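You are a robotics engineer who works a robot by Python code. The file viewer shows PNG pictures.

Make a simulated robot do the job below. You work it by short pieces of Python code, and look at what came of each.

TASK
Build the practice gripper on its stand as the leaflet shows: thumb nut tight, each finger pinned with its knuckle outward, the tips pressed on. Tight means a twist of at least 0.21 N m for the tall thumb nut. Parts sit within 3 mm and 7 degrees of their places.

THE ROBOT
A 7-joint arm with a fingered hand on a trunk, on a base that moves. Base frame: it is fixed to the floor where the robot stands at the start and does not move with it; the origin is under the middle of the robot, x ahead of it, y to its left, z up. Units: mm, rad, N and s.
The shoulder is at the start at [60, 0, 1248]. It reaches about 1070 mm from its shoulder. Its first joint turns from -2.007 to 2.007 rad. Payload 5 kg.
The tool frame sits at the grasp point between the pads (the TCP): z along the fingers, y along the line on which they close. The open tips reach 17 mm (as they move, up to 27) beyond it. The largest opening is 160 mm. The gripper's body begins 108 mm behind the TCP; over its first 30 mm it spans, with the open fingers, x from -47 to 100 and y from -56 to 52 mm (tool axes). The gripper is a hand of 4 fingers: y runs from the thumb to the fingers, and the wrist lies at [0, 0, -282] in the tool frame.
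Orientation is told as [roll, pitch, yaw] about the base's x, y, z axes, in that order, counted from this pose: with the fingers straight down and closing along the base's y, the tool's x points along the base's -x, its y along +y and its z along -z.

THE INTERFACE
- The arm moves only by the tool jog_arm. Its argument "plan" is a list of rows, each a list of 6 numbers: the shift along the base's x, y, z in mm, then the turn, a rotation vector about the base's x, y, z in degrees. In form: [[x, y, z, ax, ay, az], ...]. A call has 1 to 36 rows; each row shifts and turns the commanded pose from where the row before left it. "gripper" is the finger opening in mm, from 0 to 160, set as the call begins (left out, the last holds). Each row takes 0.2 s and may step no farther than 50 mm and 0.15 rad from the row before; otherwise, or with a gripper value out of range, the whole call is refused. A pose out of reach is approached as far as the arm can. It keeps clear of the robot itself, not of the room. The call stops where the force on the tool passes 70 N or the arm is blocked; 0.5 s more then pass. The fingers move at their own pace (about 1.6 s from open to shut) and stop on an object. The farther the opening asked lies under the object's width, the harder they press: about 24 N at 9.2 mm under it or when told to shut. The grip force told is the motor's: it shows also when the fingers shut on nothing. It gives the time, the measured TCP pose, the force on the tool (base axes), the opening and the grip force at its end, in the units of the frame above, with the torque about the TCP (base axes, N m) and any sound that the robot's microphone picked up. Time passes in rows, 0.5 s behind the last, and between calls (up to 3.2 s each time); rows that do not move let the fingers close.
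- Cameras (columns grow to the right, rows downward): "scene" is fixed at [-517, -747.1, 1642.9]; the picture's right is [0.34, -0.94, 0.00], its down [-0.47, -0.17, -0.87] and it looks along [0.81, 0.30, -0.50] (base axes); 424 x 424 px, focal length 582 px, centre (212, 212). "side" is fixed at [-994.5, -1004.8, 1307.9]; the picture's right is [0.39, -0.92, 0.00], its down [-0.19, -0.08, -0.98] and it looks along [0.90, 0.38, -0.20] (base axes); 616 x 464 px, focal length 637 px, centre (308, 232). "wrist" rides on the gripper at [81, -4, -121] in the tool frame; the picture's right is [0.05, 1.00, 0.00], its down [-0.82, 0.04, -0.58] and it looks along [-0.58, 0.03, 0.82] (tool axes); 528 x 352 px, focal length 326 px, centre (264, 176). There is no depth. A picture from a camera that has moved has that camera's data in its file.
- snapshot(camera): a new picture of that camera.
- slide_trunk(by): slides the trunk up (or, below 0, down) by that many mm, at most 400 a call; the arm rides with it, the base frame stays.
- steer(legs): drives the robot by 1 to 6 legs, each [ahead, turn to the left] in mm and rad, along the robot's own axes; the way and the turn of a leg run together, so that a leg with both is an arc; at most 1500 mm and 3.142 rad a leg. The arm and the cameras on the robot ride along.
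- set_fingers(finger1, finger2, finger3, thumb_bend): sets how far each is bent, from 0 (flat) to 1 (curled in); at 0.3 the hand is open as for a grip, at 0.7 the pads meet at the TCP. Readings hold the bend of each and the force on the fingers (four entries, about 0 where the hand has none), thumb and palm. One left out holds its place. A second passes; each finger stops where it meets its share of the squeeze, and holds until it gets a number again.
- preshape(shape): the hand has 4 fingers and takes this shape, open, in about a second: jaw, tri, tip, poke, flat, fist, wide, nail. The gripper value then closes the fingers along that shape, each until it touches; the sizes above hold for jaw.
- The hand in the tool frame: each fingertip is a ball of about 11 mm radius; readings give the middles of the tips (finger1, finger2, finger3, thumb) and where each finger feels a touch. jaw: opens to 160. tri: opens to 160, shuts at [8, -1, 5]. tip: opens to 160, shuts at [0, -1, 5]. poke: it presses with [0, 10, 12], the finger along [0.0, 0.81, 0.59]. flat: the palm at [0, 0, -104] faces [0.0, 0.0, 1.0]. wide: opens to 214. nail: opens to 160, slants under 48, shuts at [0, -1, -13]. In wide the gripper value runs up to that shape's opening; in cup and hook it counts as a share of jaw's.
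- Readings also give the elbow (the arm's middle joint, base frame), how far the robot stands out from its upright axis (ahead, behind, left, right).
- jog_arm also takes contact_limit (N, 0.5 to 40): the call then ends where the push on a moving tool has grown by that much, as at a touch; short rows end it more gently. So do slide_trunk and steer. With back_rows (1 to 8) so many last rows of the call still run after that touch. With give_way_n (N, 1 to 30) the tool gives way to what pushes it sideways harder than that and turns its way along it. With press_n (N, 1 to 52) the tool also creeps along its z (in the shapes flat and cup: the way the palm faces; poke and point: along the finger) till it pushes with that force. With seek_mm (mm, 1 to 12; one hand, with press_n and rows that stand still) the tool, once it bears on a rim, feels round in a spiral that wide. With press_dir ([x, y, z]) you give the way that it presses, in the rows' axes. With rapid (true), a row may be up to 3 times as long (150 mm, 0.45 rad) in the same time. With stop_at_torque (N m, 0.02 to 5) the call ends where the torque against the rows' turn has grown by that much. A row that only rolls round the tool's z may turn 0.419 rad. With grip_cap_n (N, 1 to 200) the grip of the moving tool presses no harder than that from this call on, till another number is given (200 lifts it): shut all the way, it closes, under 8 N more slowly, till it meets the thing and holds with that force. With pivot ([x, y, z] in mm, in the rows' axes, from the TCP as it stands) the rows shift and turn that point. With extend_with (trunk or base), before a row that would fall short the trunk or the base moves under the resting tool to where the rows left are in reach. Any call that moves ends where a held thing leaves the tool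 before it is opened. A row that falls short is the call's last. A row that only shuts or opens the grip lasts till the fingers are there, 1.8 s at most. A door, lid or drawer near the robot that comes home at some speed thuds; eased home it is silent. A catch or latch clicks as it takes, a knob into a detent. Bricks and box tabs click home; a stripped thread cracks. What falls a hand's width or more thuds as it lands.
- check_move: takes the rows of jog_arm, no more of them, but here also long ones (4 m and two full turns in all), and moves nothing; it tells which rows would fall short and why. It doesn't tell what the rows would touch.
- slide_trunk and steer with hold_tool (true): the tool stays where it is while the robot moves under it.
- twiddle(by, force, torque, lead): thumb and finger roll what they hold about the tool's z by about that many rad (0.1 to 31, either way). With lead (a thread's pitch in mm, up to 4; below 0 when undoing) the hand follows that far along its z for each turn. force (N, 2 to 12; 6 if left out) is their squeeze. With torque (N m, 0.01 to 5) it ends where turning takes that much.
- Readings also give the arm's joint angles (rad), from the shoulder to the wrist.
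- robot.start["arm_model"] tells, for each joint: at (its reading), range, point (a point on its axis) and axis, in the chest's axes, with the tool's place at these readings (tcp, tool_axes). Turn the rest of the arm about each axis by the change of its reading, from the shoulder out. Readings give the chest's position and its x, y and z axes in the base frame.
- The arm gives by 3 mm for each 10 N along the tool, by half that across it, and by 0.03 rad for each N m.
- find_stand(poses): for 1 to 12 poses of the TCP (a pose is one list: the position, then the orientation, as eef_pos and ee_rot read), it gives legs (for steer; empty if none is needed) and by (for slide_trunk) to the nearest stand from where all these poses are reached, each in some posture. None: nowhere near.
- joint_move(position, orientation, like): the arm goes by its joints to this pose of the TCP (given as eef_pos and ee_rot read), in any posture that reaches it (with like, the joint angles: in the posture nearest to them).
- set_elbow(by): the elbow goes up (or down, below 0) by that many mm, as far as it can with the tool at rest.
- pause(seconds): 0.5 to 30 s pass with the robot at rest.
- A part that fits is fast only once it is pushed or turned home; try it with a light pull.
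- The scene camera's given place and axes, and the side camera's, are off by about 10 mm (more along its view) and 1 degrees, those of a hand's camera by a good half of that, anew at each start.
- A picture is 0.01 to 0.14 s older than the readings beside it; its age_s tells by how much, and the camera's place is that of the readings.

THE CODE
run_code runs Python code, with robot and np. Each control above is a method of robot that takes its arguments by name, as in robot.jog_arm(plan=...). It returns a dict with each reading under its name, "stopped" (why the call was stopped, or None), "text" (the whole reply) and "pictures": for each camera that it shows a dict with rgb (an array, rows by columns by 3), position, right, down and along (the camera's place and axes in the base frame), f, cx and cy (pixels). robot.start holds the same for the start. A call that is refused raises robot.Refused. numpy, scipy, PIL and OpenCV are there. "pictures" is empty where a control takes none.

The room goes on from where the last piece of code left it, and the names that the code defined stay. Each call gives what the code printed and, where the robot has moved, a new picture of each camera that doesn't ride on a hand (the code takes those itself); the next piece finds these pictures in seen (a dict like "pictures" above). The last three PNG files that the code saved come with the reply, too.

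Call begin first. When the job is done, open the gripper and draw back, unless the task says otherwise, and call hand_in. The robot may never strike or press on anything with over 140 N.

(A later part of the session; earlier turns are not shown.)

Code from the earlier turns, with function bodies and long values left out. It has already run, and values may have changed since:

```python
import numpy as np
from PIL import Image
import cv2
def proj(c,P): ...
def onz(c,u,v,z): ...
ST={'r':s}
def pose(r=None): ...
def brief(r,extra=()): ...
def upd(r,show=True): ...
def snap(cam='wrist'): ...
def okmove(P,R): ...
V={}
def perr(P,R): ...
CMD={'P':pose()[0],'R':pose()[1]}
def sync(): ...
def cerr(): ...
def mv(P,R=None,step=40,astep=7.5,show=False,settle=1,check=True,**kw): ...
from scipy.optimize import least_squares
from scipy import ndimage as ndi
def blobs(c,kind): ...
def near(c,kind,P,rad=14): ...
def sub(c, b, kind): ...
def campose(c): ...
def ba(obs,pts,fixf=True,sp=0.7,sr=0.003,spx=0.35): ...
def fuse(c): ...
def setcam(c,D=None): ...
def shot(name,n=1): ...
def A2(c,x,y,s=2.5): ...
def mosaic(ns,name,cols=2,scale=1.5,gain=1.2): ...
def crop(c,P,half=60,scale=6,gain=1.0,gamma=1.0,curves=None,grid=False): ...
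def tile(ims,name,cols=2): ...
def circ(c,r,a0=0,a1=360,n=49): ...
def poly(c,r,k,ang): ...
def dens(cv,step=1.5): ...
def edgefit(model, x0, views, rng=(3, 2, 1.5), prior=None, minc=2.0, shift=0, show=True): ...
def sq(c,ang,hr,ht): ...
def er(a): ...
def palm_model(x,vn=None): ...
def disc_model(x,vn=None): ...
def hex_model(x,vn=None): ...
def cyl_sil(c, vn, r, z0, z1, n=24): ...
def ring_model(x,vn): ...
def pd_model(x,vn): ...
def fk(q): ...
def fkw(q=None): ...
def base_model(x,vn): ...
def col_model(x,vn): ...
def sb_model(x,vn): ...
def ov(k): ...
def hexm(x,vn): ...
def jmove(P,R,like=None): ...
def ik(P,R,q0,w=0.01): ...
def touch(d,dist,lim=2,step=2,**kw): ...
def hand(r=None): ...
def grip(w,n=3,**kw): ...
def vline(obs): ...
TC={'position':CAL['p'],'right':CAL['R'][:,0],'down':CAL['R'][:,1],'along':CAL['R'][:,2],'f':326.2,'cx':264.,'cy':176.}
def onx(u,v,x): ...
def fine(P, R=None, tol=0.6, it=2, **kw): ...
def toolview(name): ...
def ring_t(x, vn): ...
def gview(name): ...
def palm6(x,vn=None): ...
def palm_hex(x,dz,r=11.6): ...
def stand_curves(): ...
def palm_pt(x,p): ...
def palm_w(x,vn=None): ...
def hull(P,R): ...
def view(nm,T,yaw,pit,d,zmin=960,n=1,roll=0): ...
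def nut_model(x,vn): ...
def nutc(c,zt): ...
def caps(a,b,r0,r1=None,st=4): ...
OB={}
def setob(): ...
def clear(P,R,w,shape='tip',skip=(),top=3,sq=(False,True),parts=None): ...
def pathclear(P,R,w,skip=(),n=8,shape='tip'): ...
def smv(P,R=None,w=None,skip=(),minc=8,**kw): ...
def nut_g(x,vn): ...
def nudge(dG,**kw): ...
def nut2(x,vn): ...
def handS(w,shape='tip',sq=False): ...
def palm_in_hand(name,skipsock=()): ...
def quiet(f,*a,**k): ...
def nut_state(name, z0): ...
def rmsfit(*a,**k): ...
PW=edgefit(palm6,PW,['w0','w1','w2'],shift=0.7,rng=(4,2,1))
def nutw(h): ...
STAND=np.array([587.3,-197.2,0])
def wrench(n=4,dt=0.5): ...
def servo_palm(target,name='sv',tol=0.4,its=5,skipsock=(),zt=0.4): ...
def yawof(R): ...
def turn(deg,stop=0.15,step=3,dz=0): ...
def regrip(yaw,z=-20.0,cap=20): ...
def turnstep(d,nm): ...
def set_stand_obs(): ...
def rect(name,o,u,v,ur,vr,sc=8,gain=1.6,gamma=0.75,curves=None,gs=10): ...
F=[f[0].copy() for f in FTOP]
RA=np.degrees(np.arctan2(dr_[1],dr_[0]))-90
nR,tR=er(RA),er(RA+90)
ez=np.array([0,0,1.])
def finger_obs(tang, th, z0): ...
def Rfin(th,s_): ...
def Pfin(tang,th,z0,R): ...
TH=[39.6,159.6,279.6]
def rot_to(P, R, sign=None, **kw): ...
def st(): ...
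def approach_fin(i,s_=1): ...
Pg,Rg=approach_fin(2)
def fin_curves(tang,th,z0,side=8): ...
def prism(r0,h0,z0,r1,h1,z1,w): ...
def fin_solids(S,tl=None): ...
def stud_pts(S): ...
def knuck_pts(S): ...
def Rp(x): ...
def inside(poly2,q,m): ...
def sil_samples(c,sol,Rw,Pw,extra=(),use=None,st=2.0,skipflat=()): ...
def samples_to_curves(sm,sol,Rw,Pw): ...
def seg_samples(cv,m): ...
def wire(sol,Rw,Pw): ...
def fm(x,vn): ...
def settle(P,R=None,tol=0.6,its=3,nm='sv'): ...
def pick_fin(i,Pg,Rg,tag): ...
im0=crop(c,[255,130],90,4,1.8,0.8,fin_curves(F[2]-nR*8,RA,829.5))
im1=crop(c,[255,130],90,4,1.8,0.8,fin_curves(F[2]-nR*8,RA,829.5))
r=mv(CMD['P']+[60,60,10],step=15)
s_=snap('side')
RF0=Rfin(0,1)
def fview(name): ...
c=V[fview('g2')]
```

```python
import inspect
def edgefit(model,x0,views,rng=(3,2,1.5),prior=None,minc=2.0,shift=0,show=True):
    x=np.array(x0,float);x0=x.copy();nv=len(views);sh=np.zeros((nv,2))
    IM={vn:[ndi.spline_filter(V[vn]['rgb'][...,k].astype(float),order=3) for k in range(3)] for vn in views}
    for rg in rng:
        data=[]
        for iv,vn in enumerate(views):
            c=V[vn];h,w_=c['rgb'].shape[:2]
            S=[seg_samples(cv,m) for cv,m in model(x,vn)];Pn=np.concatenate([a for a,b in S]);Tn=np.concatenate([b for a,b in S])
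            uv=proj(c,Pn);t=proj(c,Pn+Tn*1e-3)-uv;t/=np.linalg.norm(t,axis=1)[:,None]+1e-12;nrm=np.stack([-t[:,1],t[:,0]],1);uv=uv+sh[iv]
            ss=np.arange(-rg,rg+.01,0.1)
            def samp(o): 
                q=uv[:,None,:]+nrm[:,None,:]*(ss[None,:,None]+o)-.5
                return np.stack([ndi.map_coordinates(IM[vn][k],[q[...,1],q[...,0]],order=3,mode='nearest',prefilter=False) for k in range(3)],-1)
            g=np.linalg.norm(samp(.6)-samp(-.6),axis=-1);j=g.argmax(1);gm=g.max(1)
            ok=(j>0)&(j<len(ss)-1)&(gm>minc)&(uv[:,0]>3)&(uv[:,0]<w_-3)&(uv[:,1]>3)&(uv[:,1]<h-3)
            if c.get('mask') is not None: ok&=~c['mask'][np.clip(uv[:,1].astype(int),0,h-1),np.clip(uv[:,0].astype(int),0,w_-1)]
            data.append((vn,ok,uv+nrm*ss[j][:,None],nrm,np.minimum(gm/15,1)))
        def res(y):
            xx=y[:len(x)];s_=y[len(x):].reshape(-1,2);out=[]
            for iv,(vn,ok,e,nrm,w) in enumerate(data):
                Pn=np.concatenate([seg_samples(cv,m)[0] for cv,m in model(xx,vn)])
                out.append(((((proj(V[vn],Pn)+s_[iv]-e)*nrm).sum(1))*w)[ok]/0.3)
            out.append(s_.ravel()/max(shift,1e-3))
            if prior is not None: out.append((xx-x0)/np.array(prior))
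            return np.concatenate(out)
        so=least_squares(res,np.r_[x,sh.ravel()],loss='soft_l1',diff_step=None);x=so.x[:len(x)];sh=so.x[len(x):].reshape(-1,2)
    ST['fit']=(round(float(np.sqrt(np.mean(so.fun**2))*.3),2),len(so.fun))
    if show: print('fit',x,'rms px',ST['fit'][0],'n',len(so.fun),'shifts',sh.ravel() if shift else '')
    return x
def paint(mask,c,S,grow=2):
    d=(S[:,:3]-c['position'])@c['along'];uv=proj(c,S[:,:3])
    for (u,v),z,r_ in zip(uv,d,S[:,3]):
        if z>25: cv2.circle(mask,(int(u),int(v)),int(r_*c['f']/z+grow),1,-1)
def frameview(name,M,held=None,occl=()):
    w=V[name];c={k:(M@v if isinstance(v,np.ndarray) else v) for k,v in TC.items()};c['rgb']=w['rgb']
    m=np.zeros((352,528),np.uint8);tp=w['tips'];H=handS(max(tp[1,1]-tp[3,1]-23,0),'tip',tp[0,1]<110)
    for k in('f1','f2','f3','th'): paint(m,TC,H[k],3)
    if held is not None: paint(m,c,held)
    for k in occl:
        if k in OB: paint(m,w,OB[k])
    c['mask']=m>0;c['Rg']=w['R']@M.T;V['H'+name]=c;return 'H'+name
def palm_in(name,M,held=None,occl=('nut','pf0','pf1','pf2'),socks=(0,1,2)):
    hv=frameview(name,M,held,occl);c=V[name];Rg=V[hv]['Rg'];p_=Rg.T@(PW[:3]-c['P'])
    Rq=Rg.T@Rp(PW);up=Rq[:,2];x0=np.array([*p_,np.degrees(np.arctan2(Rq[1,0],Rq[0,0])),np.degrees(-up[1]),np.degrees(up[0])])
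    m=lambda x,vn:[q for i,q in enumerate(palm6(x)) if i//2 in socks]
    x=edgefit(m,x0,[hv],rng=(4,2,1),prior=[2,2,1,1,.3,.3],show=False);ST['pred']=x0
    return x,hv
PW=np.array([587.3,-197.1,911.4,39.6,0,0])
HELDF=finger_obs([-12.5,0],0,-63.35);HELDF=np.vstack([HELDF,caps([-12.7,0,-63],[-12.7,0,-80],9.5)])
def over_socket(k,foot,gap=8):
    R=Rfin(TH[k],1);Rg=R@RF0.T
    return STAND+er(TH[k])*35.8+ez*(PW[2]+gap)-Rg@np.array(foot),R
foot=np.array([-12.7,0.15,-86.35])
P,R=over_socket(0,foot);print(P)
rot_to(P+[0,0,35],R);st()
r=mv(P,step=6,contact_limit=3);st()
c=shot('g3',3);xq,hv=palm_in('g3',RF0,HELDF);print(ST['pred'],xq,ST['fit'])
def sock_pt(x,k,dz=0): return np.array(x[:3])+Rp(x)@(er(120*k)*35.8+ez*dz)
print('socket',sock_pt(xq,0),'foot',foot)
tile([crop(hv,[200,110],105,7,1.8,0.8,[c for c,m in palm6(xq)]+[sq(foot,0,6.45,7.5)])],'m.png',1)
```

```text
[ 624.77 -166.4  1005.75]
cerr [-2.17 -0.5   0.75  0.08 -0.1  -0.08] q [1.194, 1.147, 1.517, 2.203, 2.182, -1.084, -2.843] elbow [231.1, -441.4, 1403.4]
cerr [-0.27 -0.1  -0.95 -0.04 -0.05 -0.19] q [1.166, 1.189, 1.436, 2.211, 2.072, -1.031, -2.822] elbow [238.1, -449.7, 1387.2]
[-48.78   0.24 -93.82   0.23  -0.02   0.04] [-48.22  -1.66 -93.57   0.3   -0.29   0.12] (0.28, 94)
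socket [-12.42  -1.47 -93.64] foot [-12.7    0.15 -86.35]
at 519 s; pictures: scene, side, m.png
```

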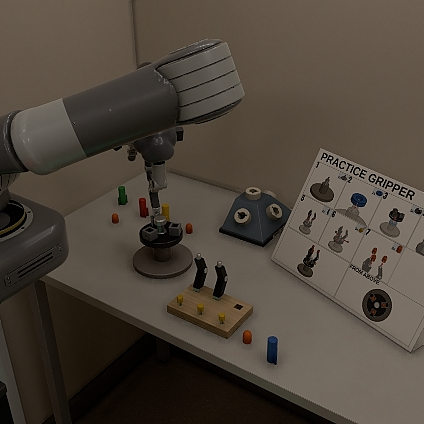

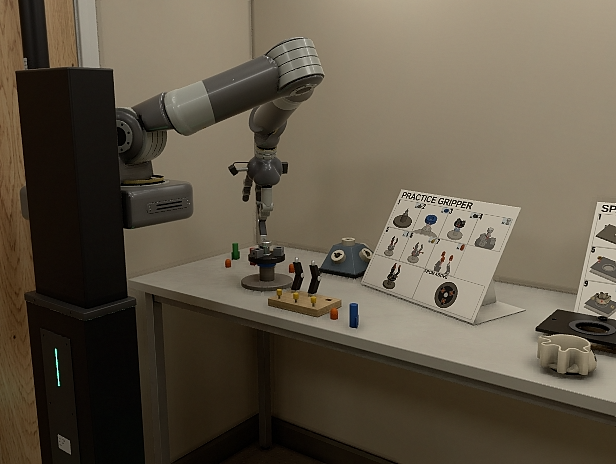

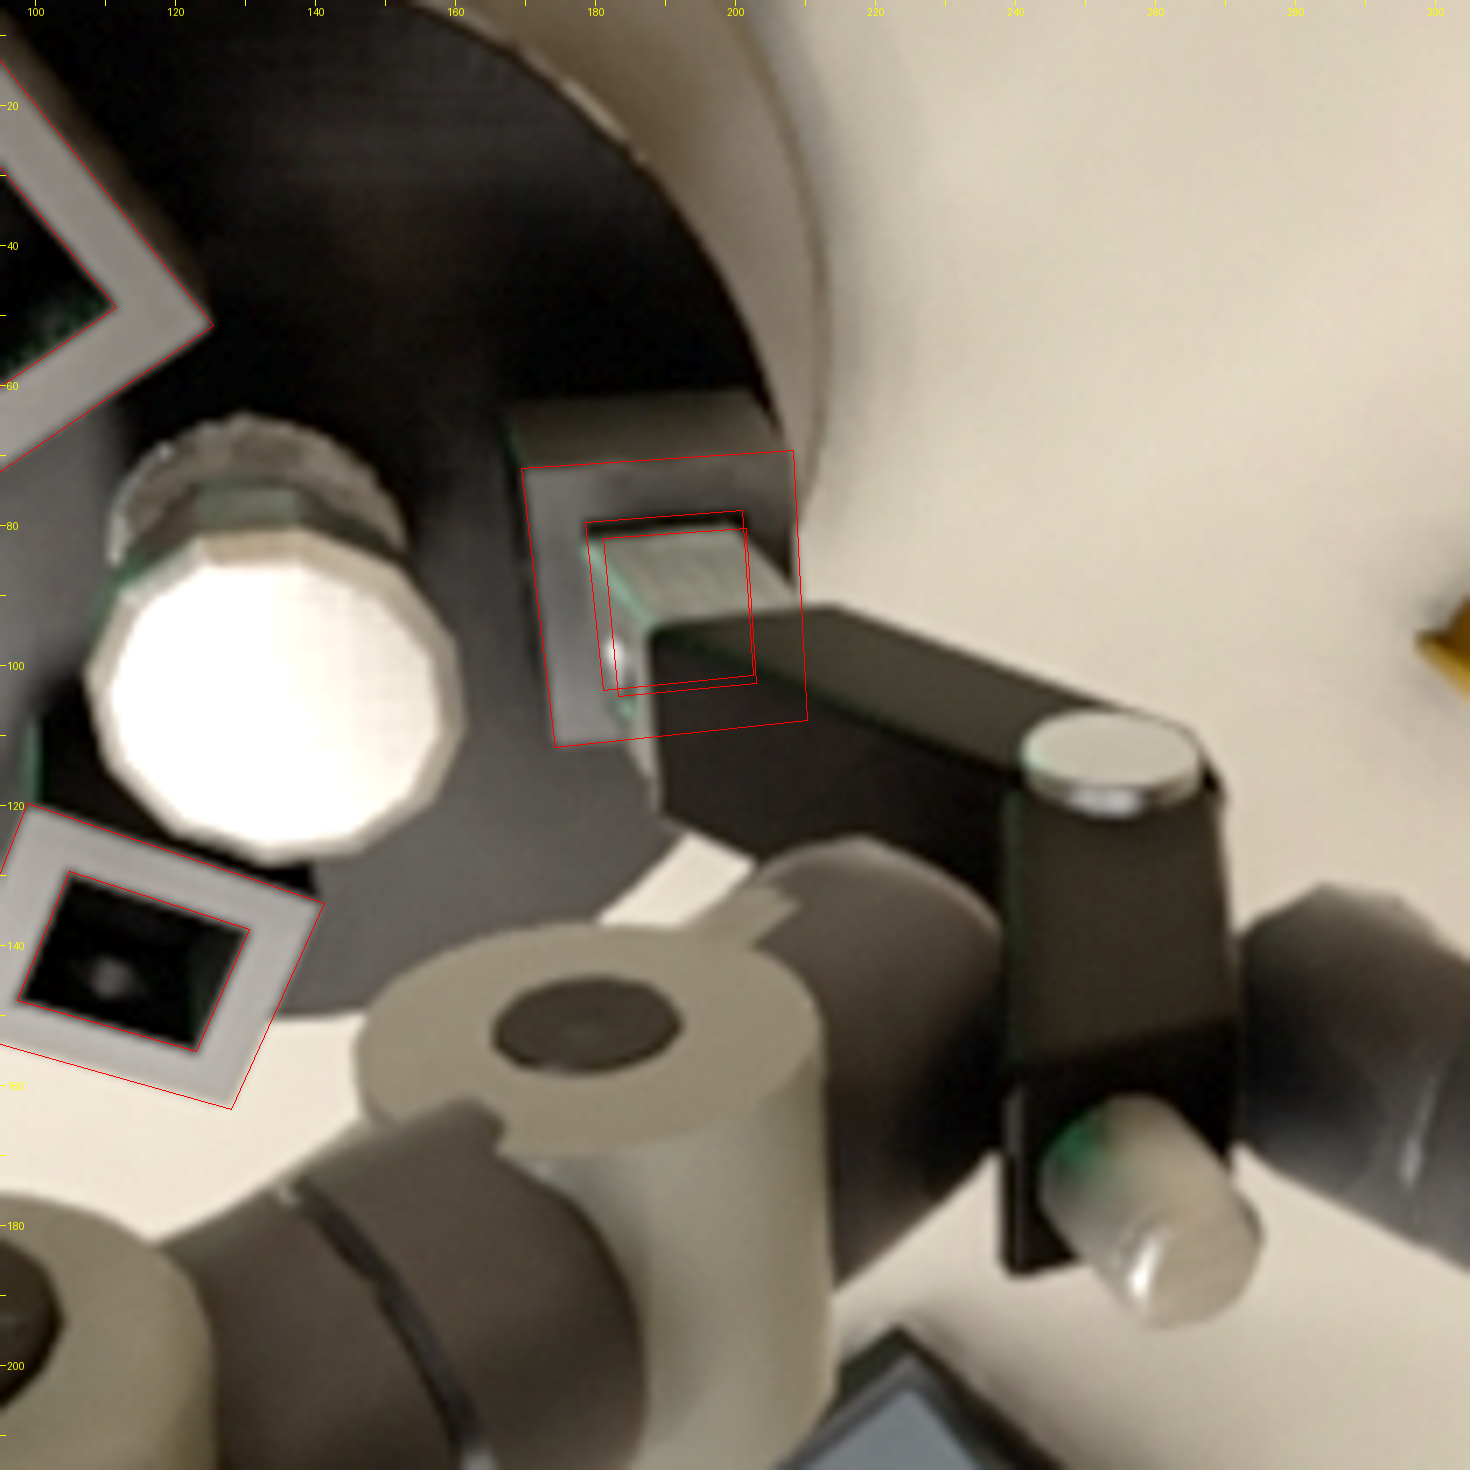

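```python
c=V[fview('g3')];q=[onz(c,*uv,-86.35) for uv in [(178.3,82.5),(199.7,80.5)]];print(q)
foot=np.array([(q[0][0]+q[1][0])/2,(q[0][1]+q[1][1])/2-7.55,-86.35]);print(foot)
def servo_sock(k,foot,gap,nm,its=5,tol=0.35):
    for it in range(its):
        c=shot(nm,1);xq,hv=palm_in(nm,RF0,HELDF);e=sock_pt(xq,k)+[0,0,gap]-foot;print(it,e,round((xq[3]+120*k+180)%360-180,1),ST['fit'])
        if np.linalg.norm(e[:2])<tol and abs(e[2])<1.2: break
        if it==its-1: break
        mv(CMD['P']+V[hv]['Rg']@e*0.8,check=False,contact_limit=3)
    return xq,hv
xq,hv=servo_sock(0,foot,2.5,'g4')
tile([crop(hv,[195,95],40,16,1.8,0.8,[c for c,m in palm6(xq)]+[sq(foot,0,6.45,7.5)])],'m.png',1)
```

```text
[array([-20.98,   7.42, -86.35]), array([ -7.54,   7.71, -86.35])]
[-14.26   0.02 -86.35]
0 [ 1.84 -1.48 -4.73] 0.3 (0.29, 94)
1 [-0.26  0.55 -1.59] 0.3 (0.27, 94)
2 [0.44 0.39 0.58] 0.4 (0.3, 91)
3 [0.1  0.52 0.75] 0.3 (0.32, 93)
4 [-0.5  -0.7  -1.85] 0.3 (0.26, 92)
at 521 s; pictures: scene, side, m.png
```

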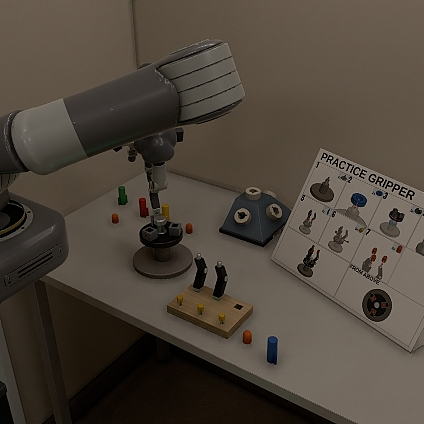

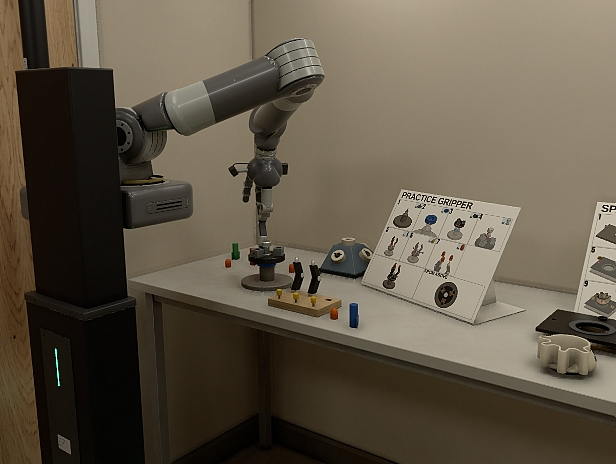

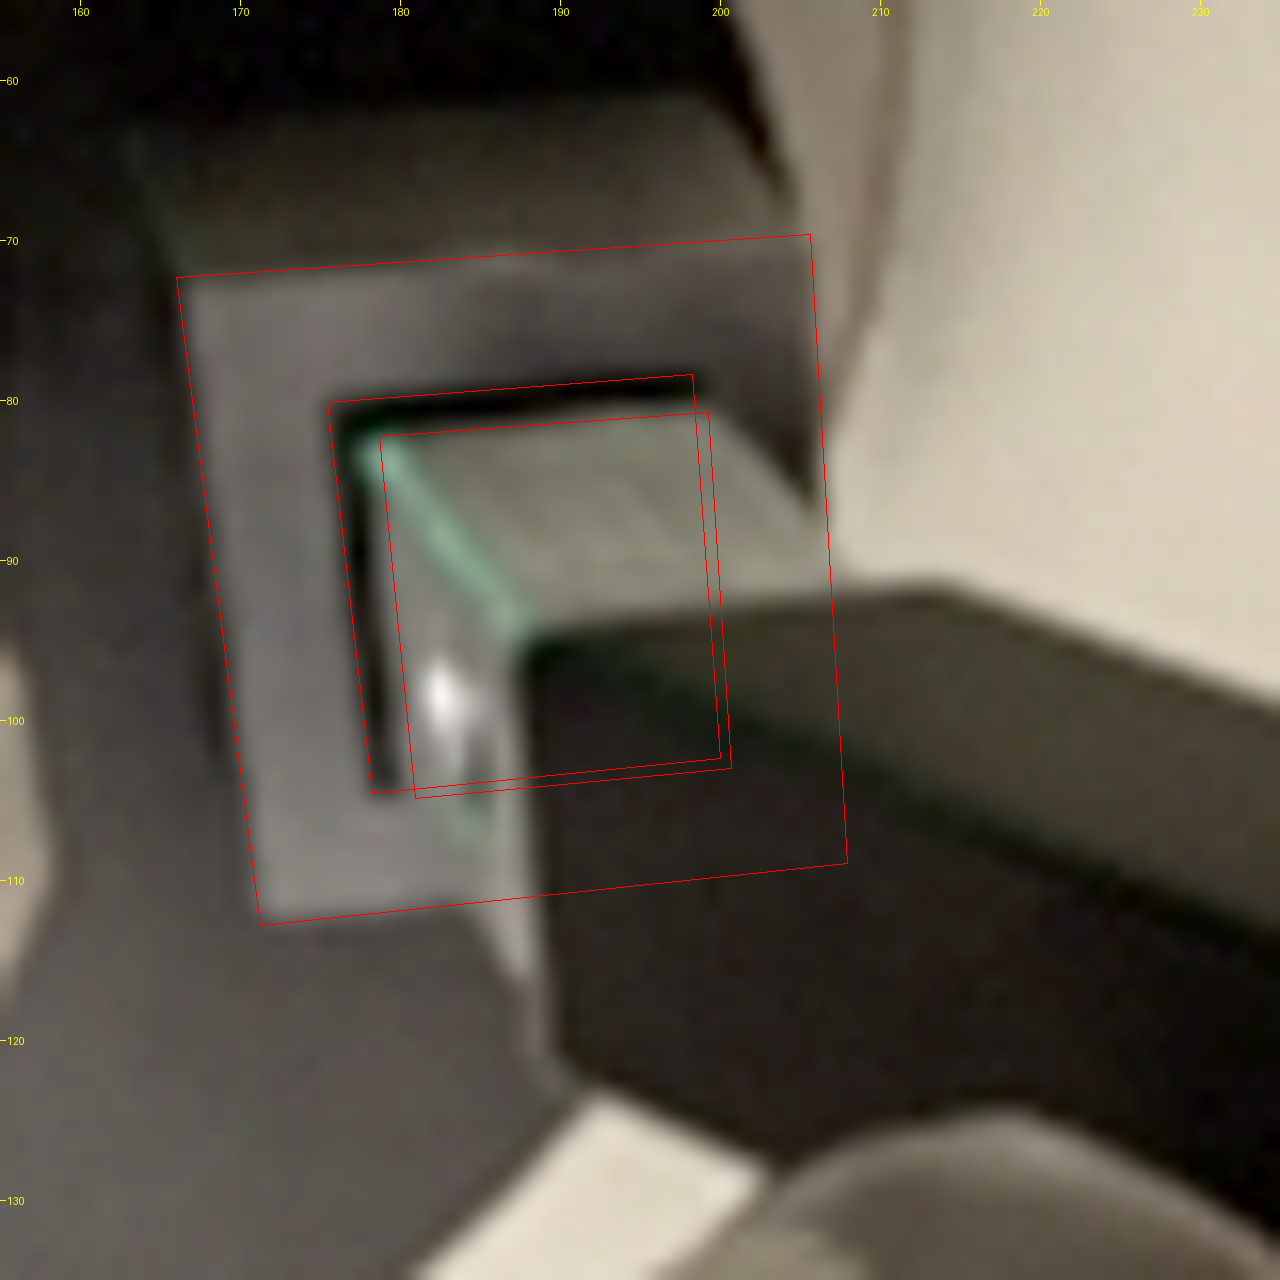

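```python
def sock_state(k,nm):
    c=shot(nm,2);xq,hv=palm_in(nm,RF0,HELDF);e=sock_pt(xq,k)-foot;print('socket top - foot',e,ST['fit'],'TCP',c['P']);return xq,hv,e
r=touch([0,0,-1],30,lim=3,step=1);hand()
xq,hv,e=sock_state(0,'g5')
tile([crop(hv,[205,105],50,12,1.8,0.8,[c for c,m in palm6(xq)])],'m.png',1)
```

```text
t 524.7 pos [626.8, -166.2, 990.7] rot [0.358, -0.001, -0.883] F [0.2, -0.7, 1.6] M [0.02, -0.01, 0.01] w 11.4 ff 13.9 stop stopped in row 14: the force on the tool changed by as much as was asked; the commanded pose now lies on the row's line, as far along as the tool got
  w 11.4 ff 13.9 [0.0, 12.6, 0.0, 0.0, 12.3, 0.0] tips [[29.7, 94.9, 4.2], [0.2, 15.3, 6.4], [-29.3, 94.7, 3.9], [-0.1, -18.2, 3.3]] touch [None, [0.0, 8.6, 6.2], None, [0.5, -8.0, 3.5]] sound None
socket top - foot [-0.6  -0.15  7.6 ] (0.32, 78) TCP [ 627.44 -166.05  990.26]
at 525 s; pictures: scene, side, m.png
```

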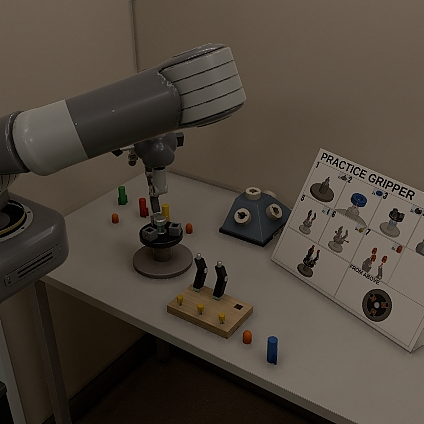

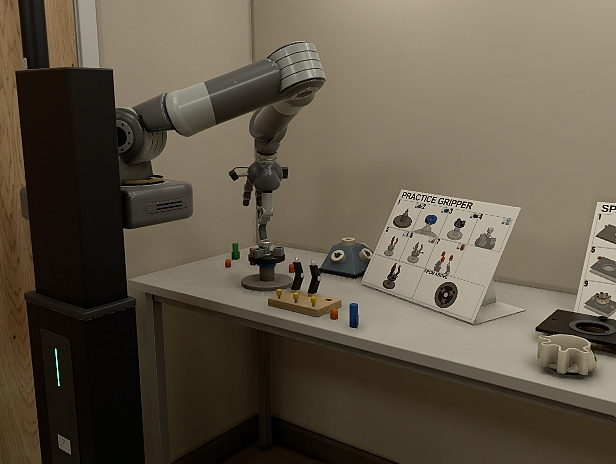

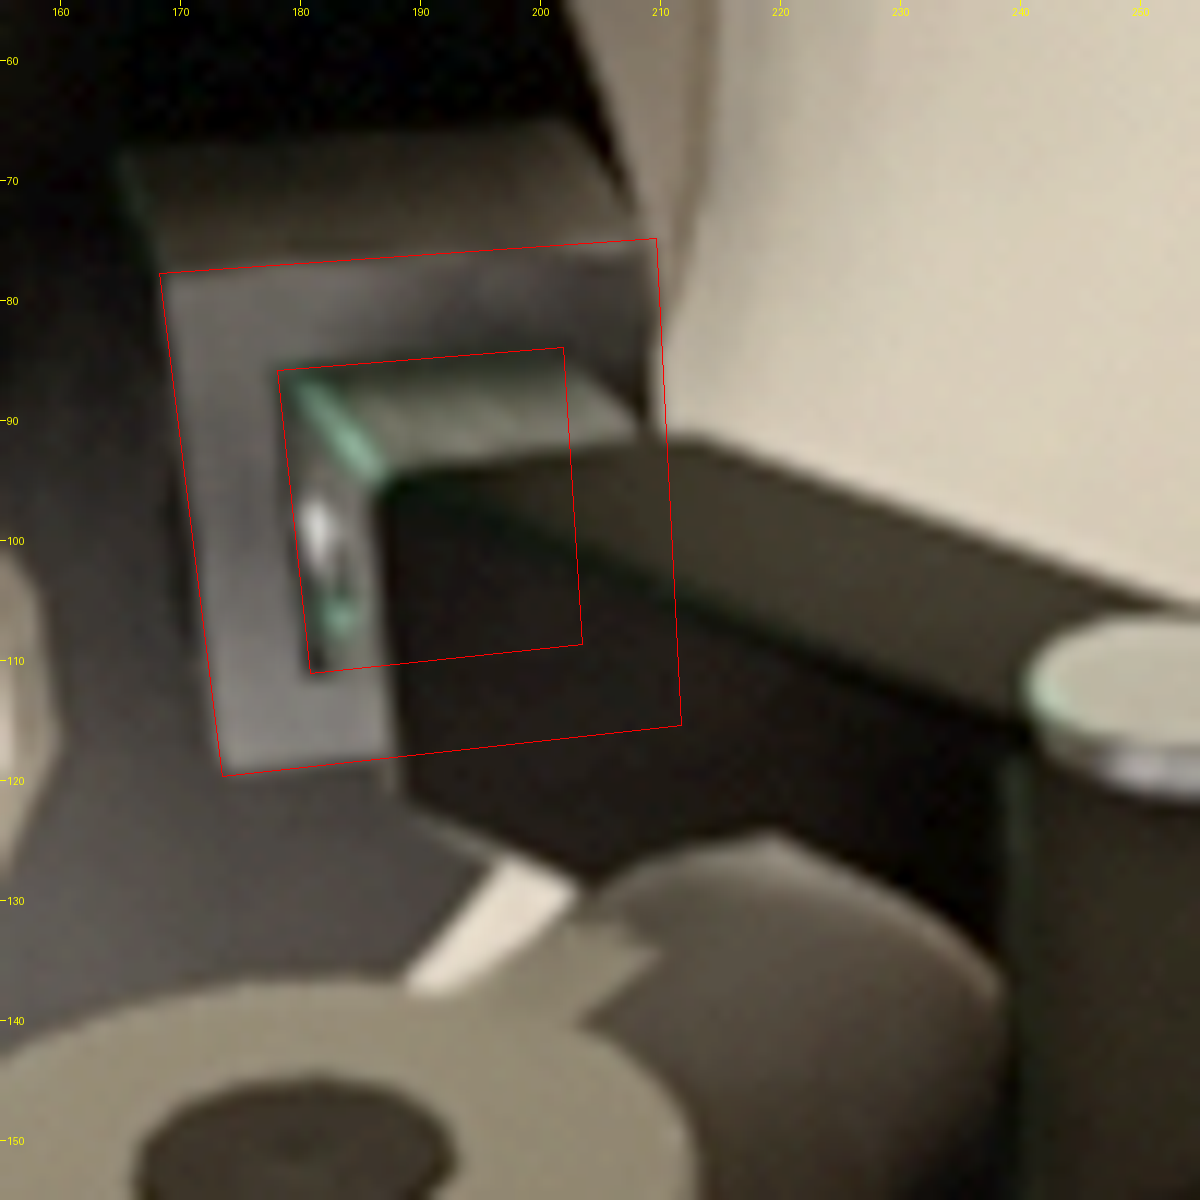

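```python
mv(CMD['P']-er(TH[0])*1.2,check=False)
r=touch([0,0,-1],20,lim=6,step=1);hand()
xq,hv,e=sock_state(0,'g6')
tile([crop(hv,[205,105],50,12,1.8,0.8,[c for c,m in palm6(xq)])],'m.png',1)
```

```text
t 527.0 pos [626.1, -166.7, 990.3] rot [0.36, -0.001, -0.883] F [-0.2, -0.1, 1.8] M [0.06, -0.04, 0.02] w 11.5 ff 14.1 stop stopped in row 6: the force on the tool changed by as much as was asked; the commanded pose now lies on the row's line, as far along as the tool got
  w 11.5 ff 14.1 [0.0, 13.5, 0.0, 0.0, 12.7, 0.0] tips [[29.7, 94.9, 4.2], [0.2, 15.3, 6.4], [-29.3, 94.7, 3.9], [-0.1, -18.2, 3.3]] touch [None, [-0.6, 7.6, 5.1], None, [0.1, -7.5, 3.7]] sound None
socket top - foot [ 0.51 -0.6   8.57] (0.28, 76) TCP [ 626.44 -166.11  989.93]
at 527 s; pictures: scene, side, m.png
```

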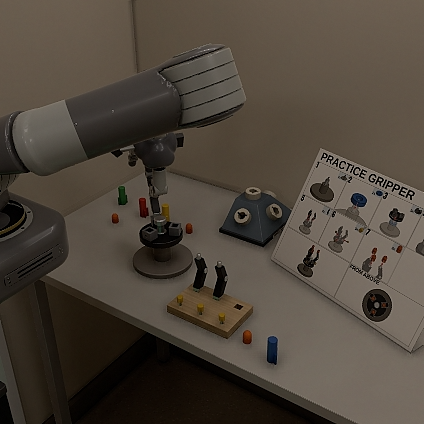

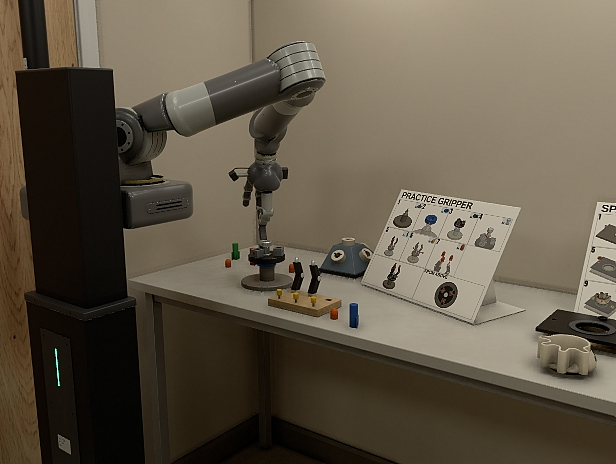

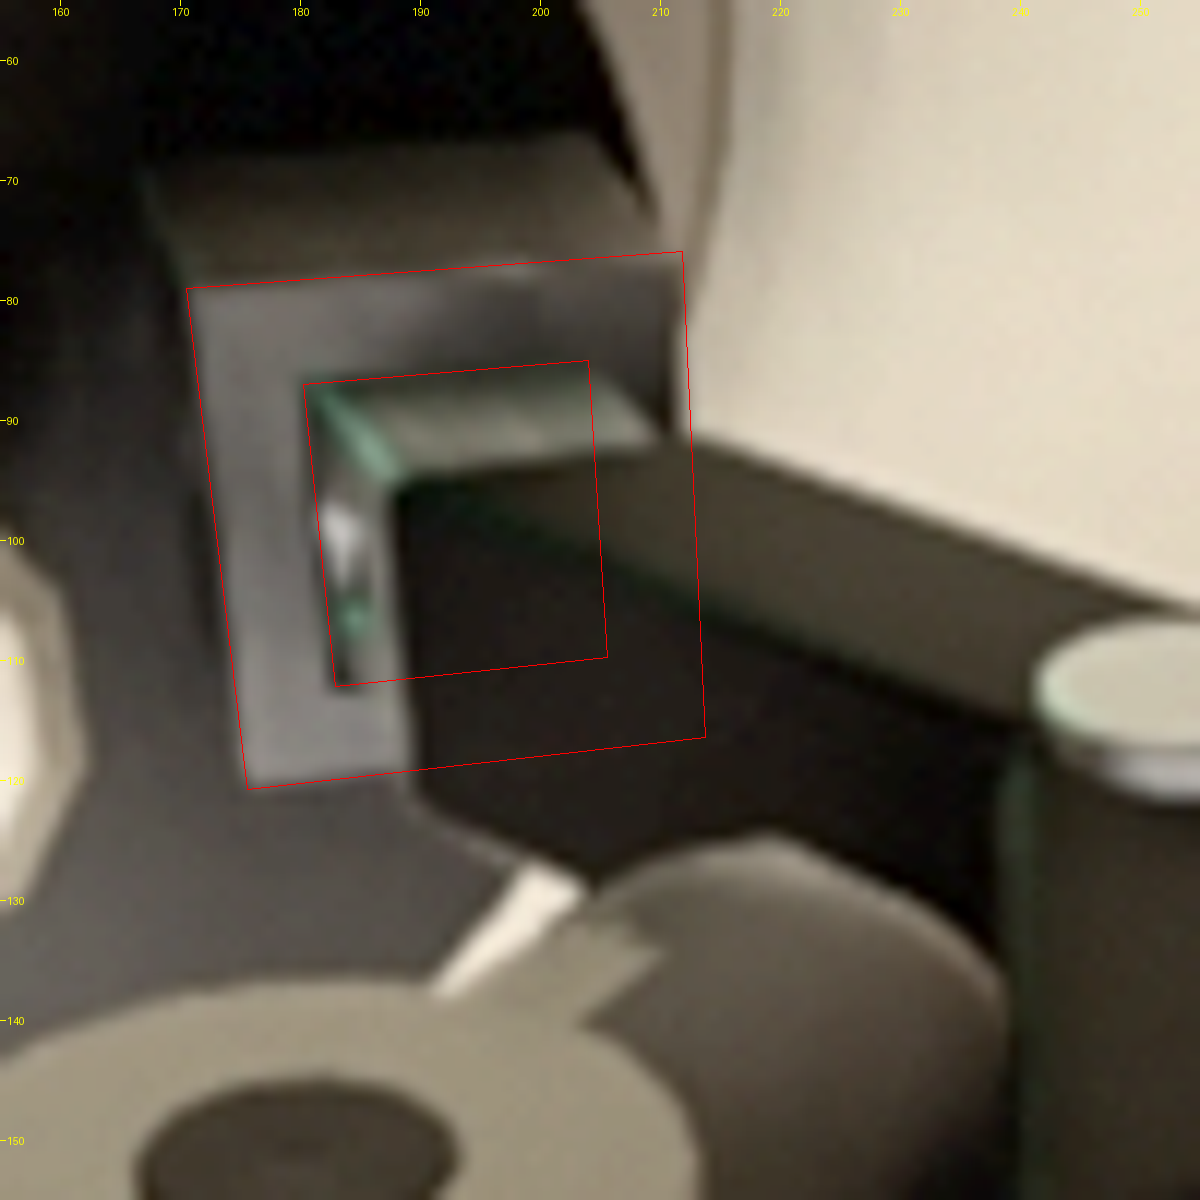

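```python
def wiggle(d1,d2,pdir,N,amp=1.5,cycles=2,n=8,**kw):
    rows=[];prev=np.zeros(3)
    for j in range(1,cycles*n+1):
        a=2*np.pi*j/n;p_=amp*(np.array(d1)*np.cos(a)+np.array(d2)*np.sin(a));rows.append(list(map(float,np.r_[p_-prev,0,0,0])));prev=p_
    rows.append(list(map(float,np.r_[-prev,0,0,0])));rows+=[[0.]*6]*3
    r=upd(robot.jog_arm(plan=rows,press_n=N,press_dir=list(map(float,pdir)),**kw))
    d=np.array(pdir,float);d/=np.linalg.norm(d);CMD['P']=CMD['P']+d*((pose()[0]-CMD['P'])@d)
    return r
mv(CMD['P']+er(TH[0])*1.5,check=False)
r=wiggle(er(TH[0]),er(TH[0]+90),[0,0,-1],5);hand();print(r['text'][-300:])
xq,hv,e=sock_state(0,'g7')
tile([crop(hv,[205,105],50,12,1.8,0.8,[c for c,m in palm6(xq)])],'m.png',1)
```

```text
t 531.7 pos [626.1, -166.4, 989.1] rot [0.36, -0.001, -0.883] F [0.4, -0.7, 4.2] M [0.0, 0.03, -0.02] w 11.7 ff 13.1 stop None
  w 11.7 ff 13.1 [0.1, 14.5, 0.0, 0.0, 13.7, 0.1] tips [[29.7, 94.9, 4.2], [0.2, 15.3, 6.4], [-29.3, 94.7, 3.9], [-0.1, -18.2, 3.3]] touch [None, [-0.1, 7.8, 5.5], None, [-0.4, -8.1, 3.8]] sound None
rn about the tool's z of: [6.283, -0.349]
trunk travel left (down, up): [-856.0, 134.0]
robot x, y, heading: [91.9, -84.0, -0.256]
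stands out: [633.0, 302.0, 345.0, 401.0]
chest position: [90.8, -83.2, 1246.5]
chest axes: [[0.9668, -0.2556, 0.0002], [0.2556, 0.9668, 0.0001], [-0.0003, -0.0001, 1.0]]
socket top - foot [-0.14 -0.68  8.89] (0.26, 74) TCP [ 627.   -165.82  989.03]
at 532 s; pictures: scene, side, m.png
```

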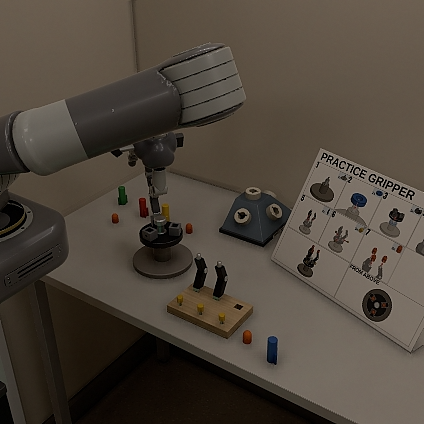

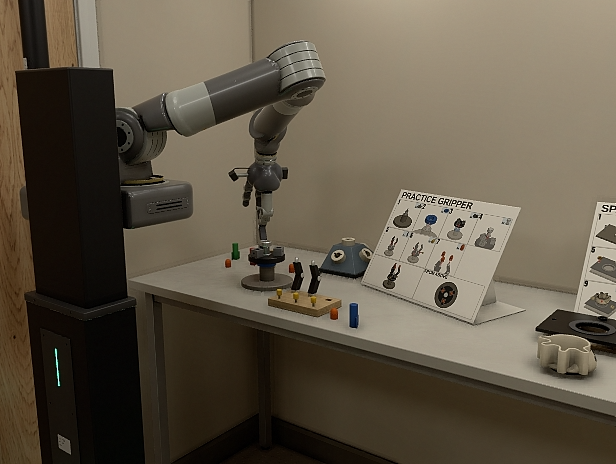

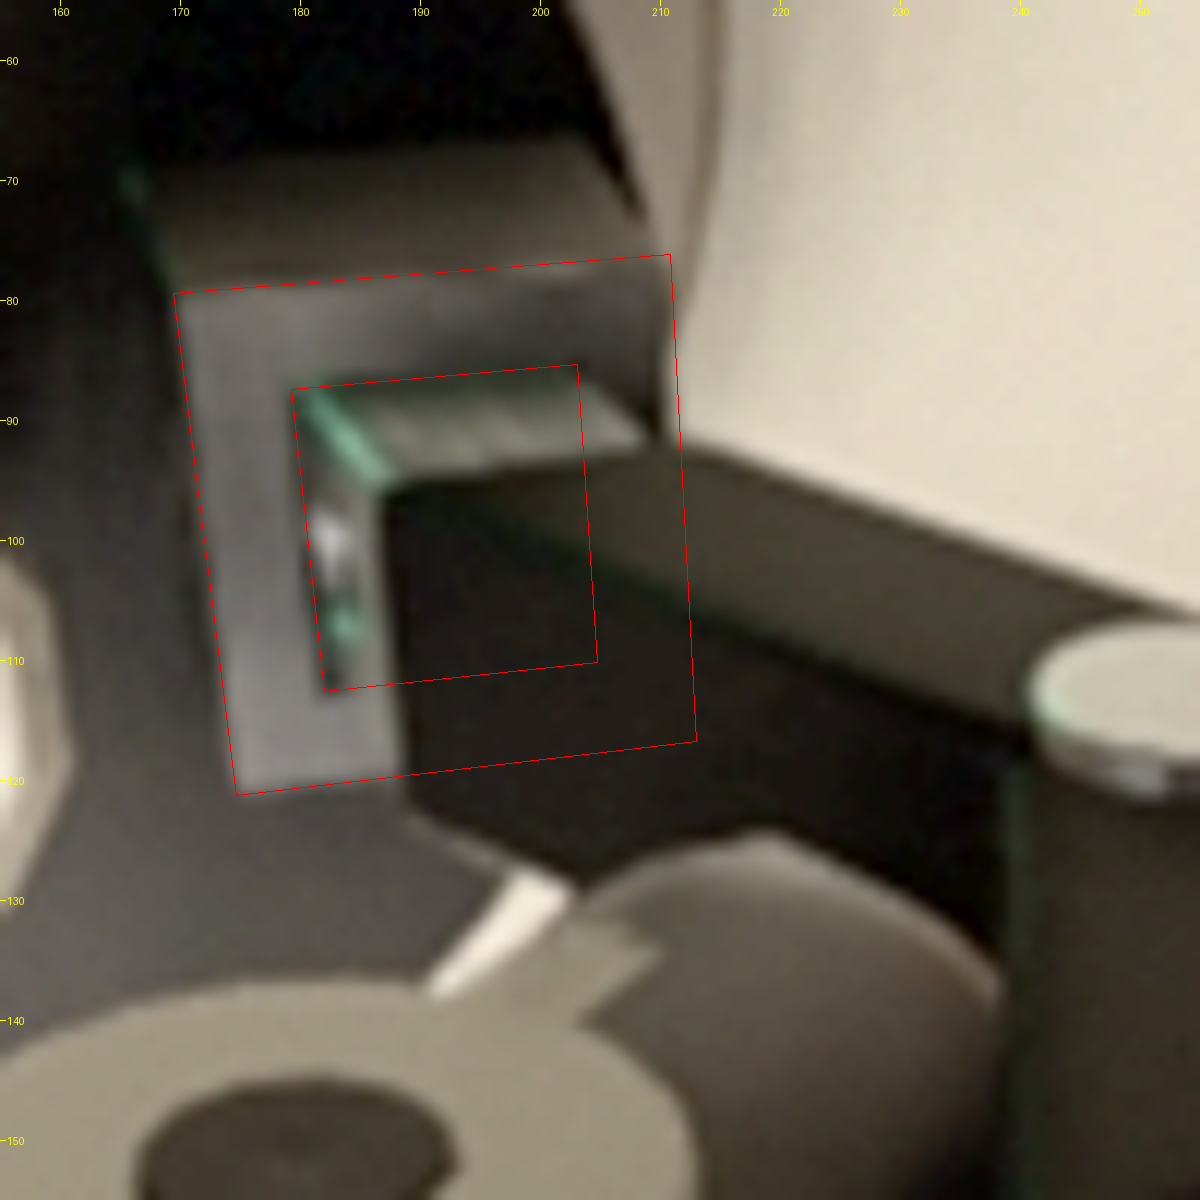

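```python
grip(0,n=3,grip_cap_n=22)
for N in (8,11):
    r=upd(robot.jog_arm(plan=[[0.]*6]*8,press_n=N,press_dir=[0,0,-1]));hand()
    CMD['P'][2]=pose()[0][2]
    xq,hv,e=sock_state(0,'g8')
    if e[2]>15: break
tile([crop(hv,[225,130],75,9,1.8,0.8,[c for c,m in palm6(xq)])],'m.png',1)
```

```text
t 532.4 pos [625.0, -166.7, 989.2] rot [0.36, -0.001, -0.883] F [0.3, -0.6, 4.1] M [0.0, -0.03, 0.01] w 11.8 ff 21.7 stop None
  w 11.8 ff 21.7 [0.0, 20.4, 0.0, 0.0, 19.7, 0.1] tips [[29.7, 94.9, 4.2], [0.2, 15.3, 6.4], [-29.3, 94.7, 3.9], [-0.1, -18.2, 3.3]] touch [None, [-0.6, 7.8, 6.3], None, [0.2, -8.1, 3.7]] sound None
t 534.2 pos [625.1, -166.6, 988.8] rot [0.364, 0.001, -0.884] F [0.4, 0.0, 7.1] M [0.01, 0.02, -0.02] w 12.1 ff 22.1 stop None
  w 12.1 ff 22.1 [0.0, 21.9, 0.0, 0.0, 20.3, 0.0] tips [[29.7, 94.9, 4.2], [0.2, 15.3, 6.4], [-29.3, 94.7, 3.9], [-0.1, -18.2, 3.3]] touch [None, [0.2, 7.9, 6.5], None, [0.3, -8.6, 4.9]] sound None
socket top - foot [-0.4  -0.55  9.55] (0.29, 74) TCP [ 625.99 -166.26  988.58]
t 536.0 pos [625.6, -166.9, 988.4] rot [0.365, -0.001, -0.884] F [-0.1, -0.5, 10.4] M [0.02, -0.02, 0.03] w 12.4 ff 21.6 stop None
  w 12.4 ff 21.6 [0.0, 23.9, 0.0, 0.1, 21.7, 0.0] tips [[29.7, 94.9, 4.2], [0.2, 15.3, 6.4], [-29.3, 94.7, 3.9], [0.0, -17.0, 3.3]] touch [None, [0.4, 8.6, 7.0], None, [0.0, -8.6, 5.2]] sound None
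socket top - foot [-0.63 -0.49 10.26] (0.3, 75) TCP [ 626.33 -166.38  988.2 ]
at 536 s; pictures: scene, side, m.png
```

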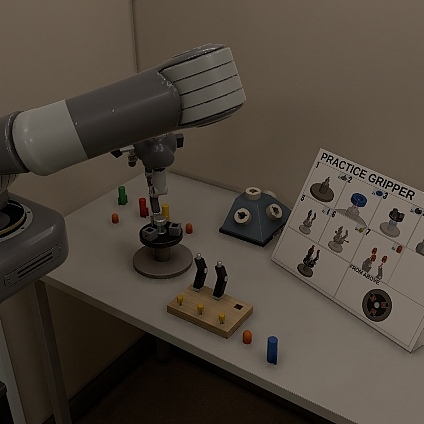

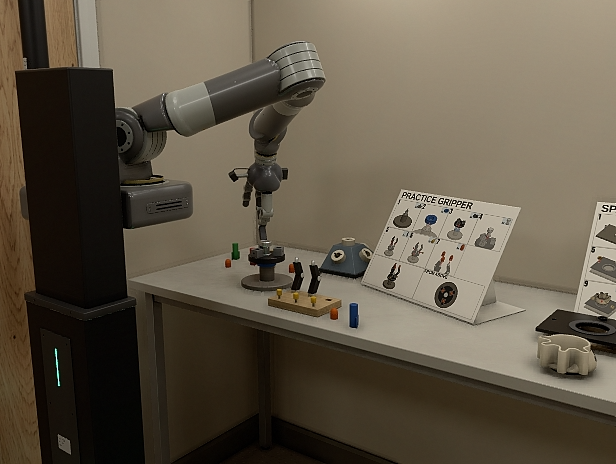

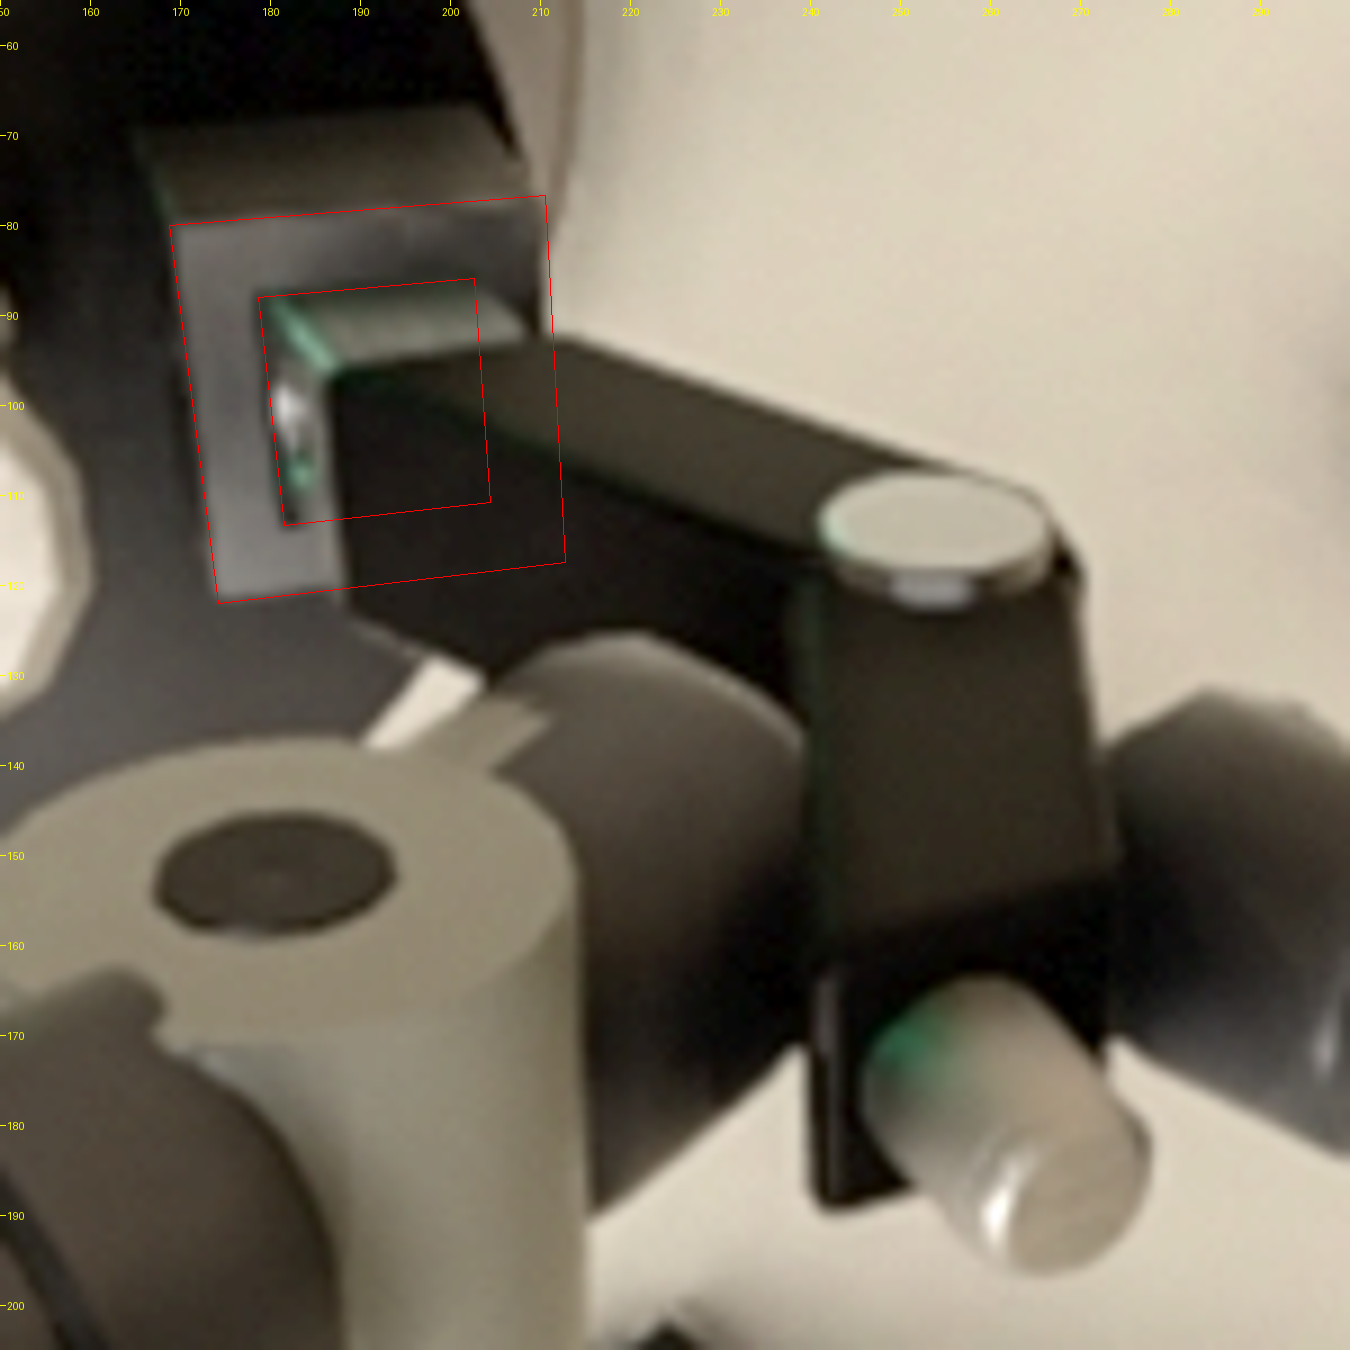

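```python
def rt(v,th): return np.array([v@er(th),v@er(th+90),v[2]])
def wr(th,n=4):
    F_,M_=wrench(n);print('   F(r,t,z)',rt(F_,th).round(2),'M(r,t,z)',np.round(rt(M_,th)*1000),'z',ST['r']['eef_pos'][2])
wr(TH[0],6)
for j in range(4):
    d=-er(TH[0])*1.0
    r=upd(robot.jog_arm(plan=[list(map(float,np.r_[d/2,0,0,0]))]*2+[[0.]*6]*5,press_n=5,press_dir=[0,0,-1]),False)
    CMD['P']=CMD['P']+d;CMD['P'][2]=pose()[0][2]
    wr(TH[0]);xq,hv,e=sock_state(0,'g9')
    if e[2]>15: break
tile([crop(hv,[225,130],75,9,1.8,0.8,[c for c,m in palm6(xq)])],'m.png',1)
```

```text
F(r,t,z) [-0.99  0.12 10.06] M(r,t,z) [ -1. -38.   2.] z 988.4
   F(r,t,z) [-0.48 -0.3   3.63] M(r,t,z) [-25. -22.  18.] z 989.5
socket top - foot [-0.23 -0.94  9.43] (0.27, 74) TCP [ 625.79 -165.98  989.09]
   F(r,t,z) [-0.42 -0.09  5.36] M(r,t,z) [ -8. -45.  22.] z 986.8
socket top - foot [ 1.89 -0.97 11.46] (0.3, 72) TCP [ 624.77 -167.25  986.27]
   F(r,t,z) [-1.01  0.1   2.84] M(r,t,z) [-25. -50.  32.] z 984.9
socket top - foot [ 2.75 -0.73 13.06] (0.26, 67) TCP [ 623.87 -167.27  984.39]
   F(r,t,z) [ 0.1  -0.08  5.  ] M(r,t,z) [-11. -49.  -5.] z 984.7
socket top - foot [ 2.85 -0.92 13.36] (0.27, 67) TCP [ 623.55 -167.24  984.2 ]
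at 554 s; pictures: scene, side, m.png
```

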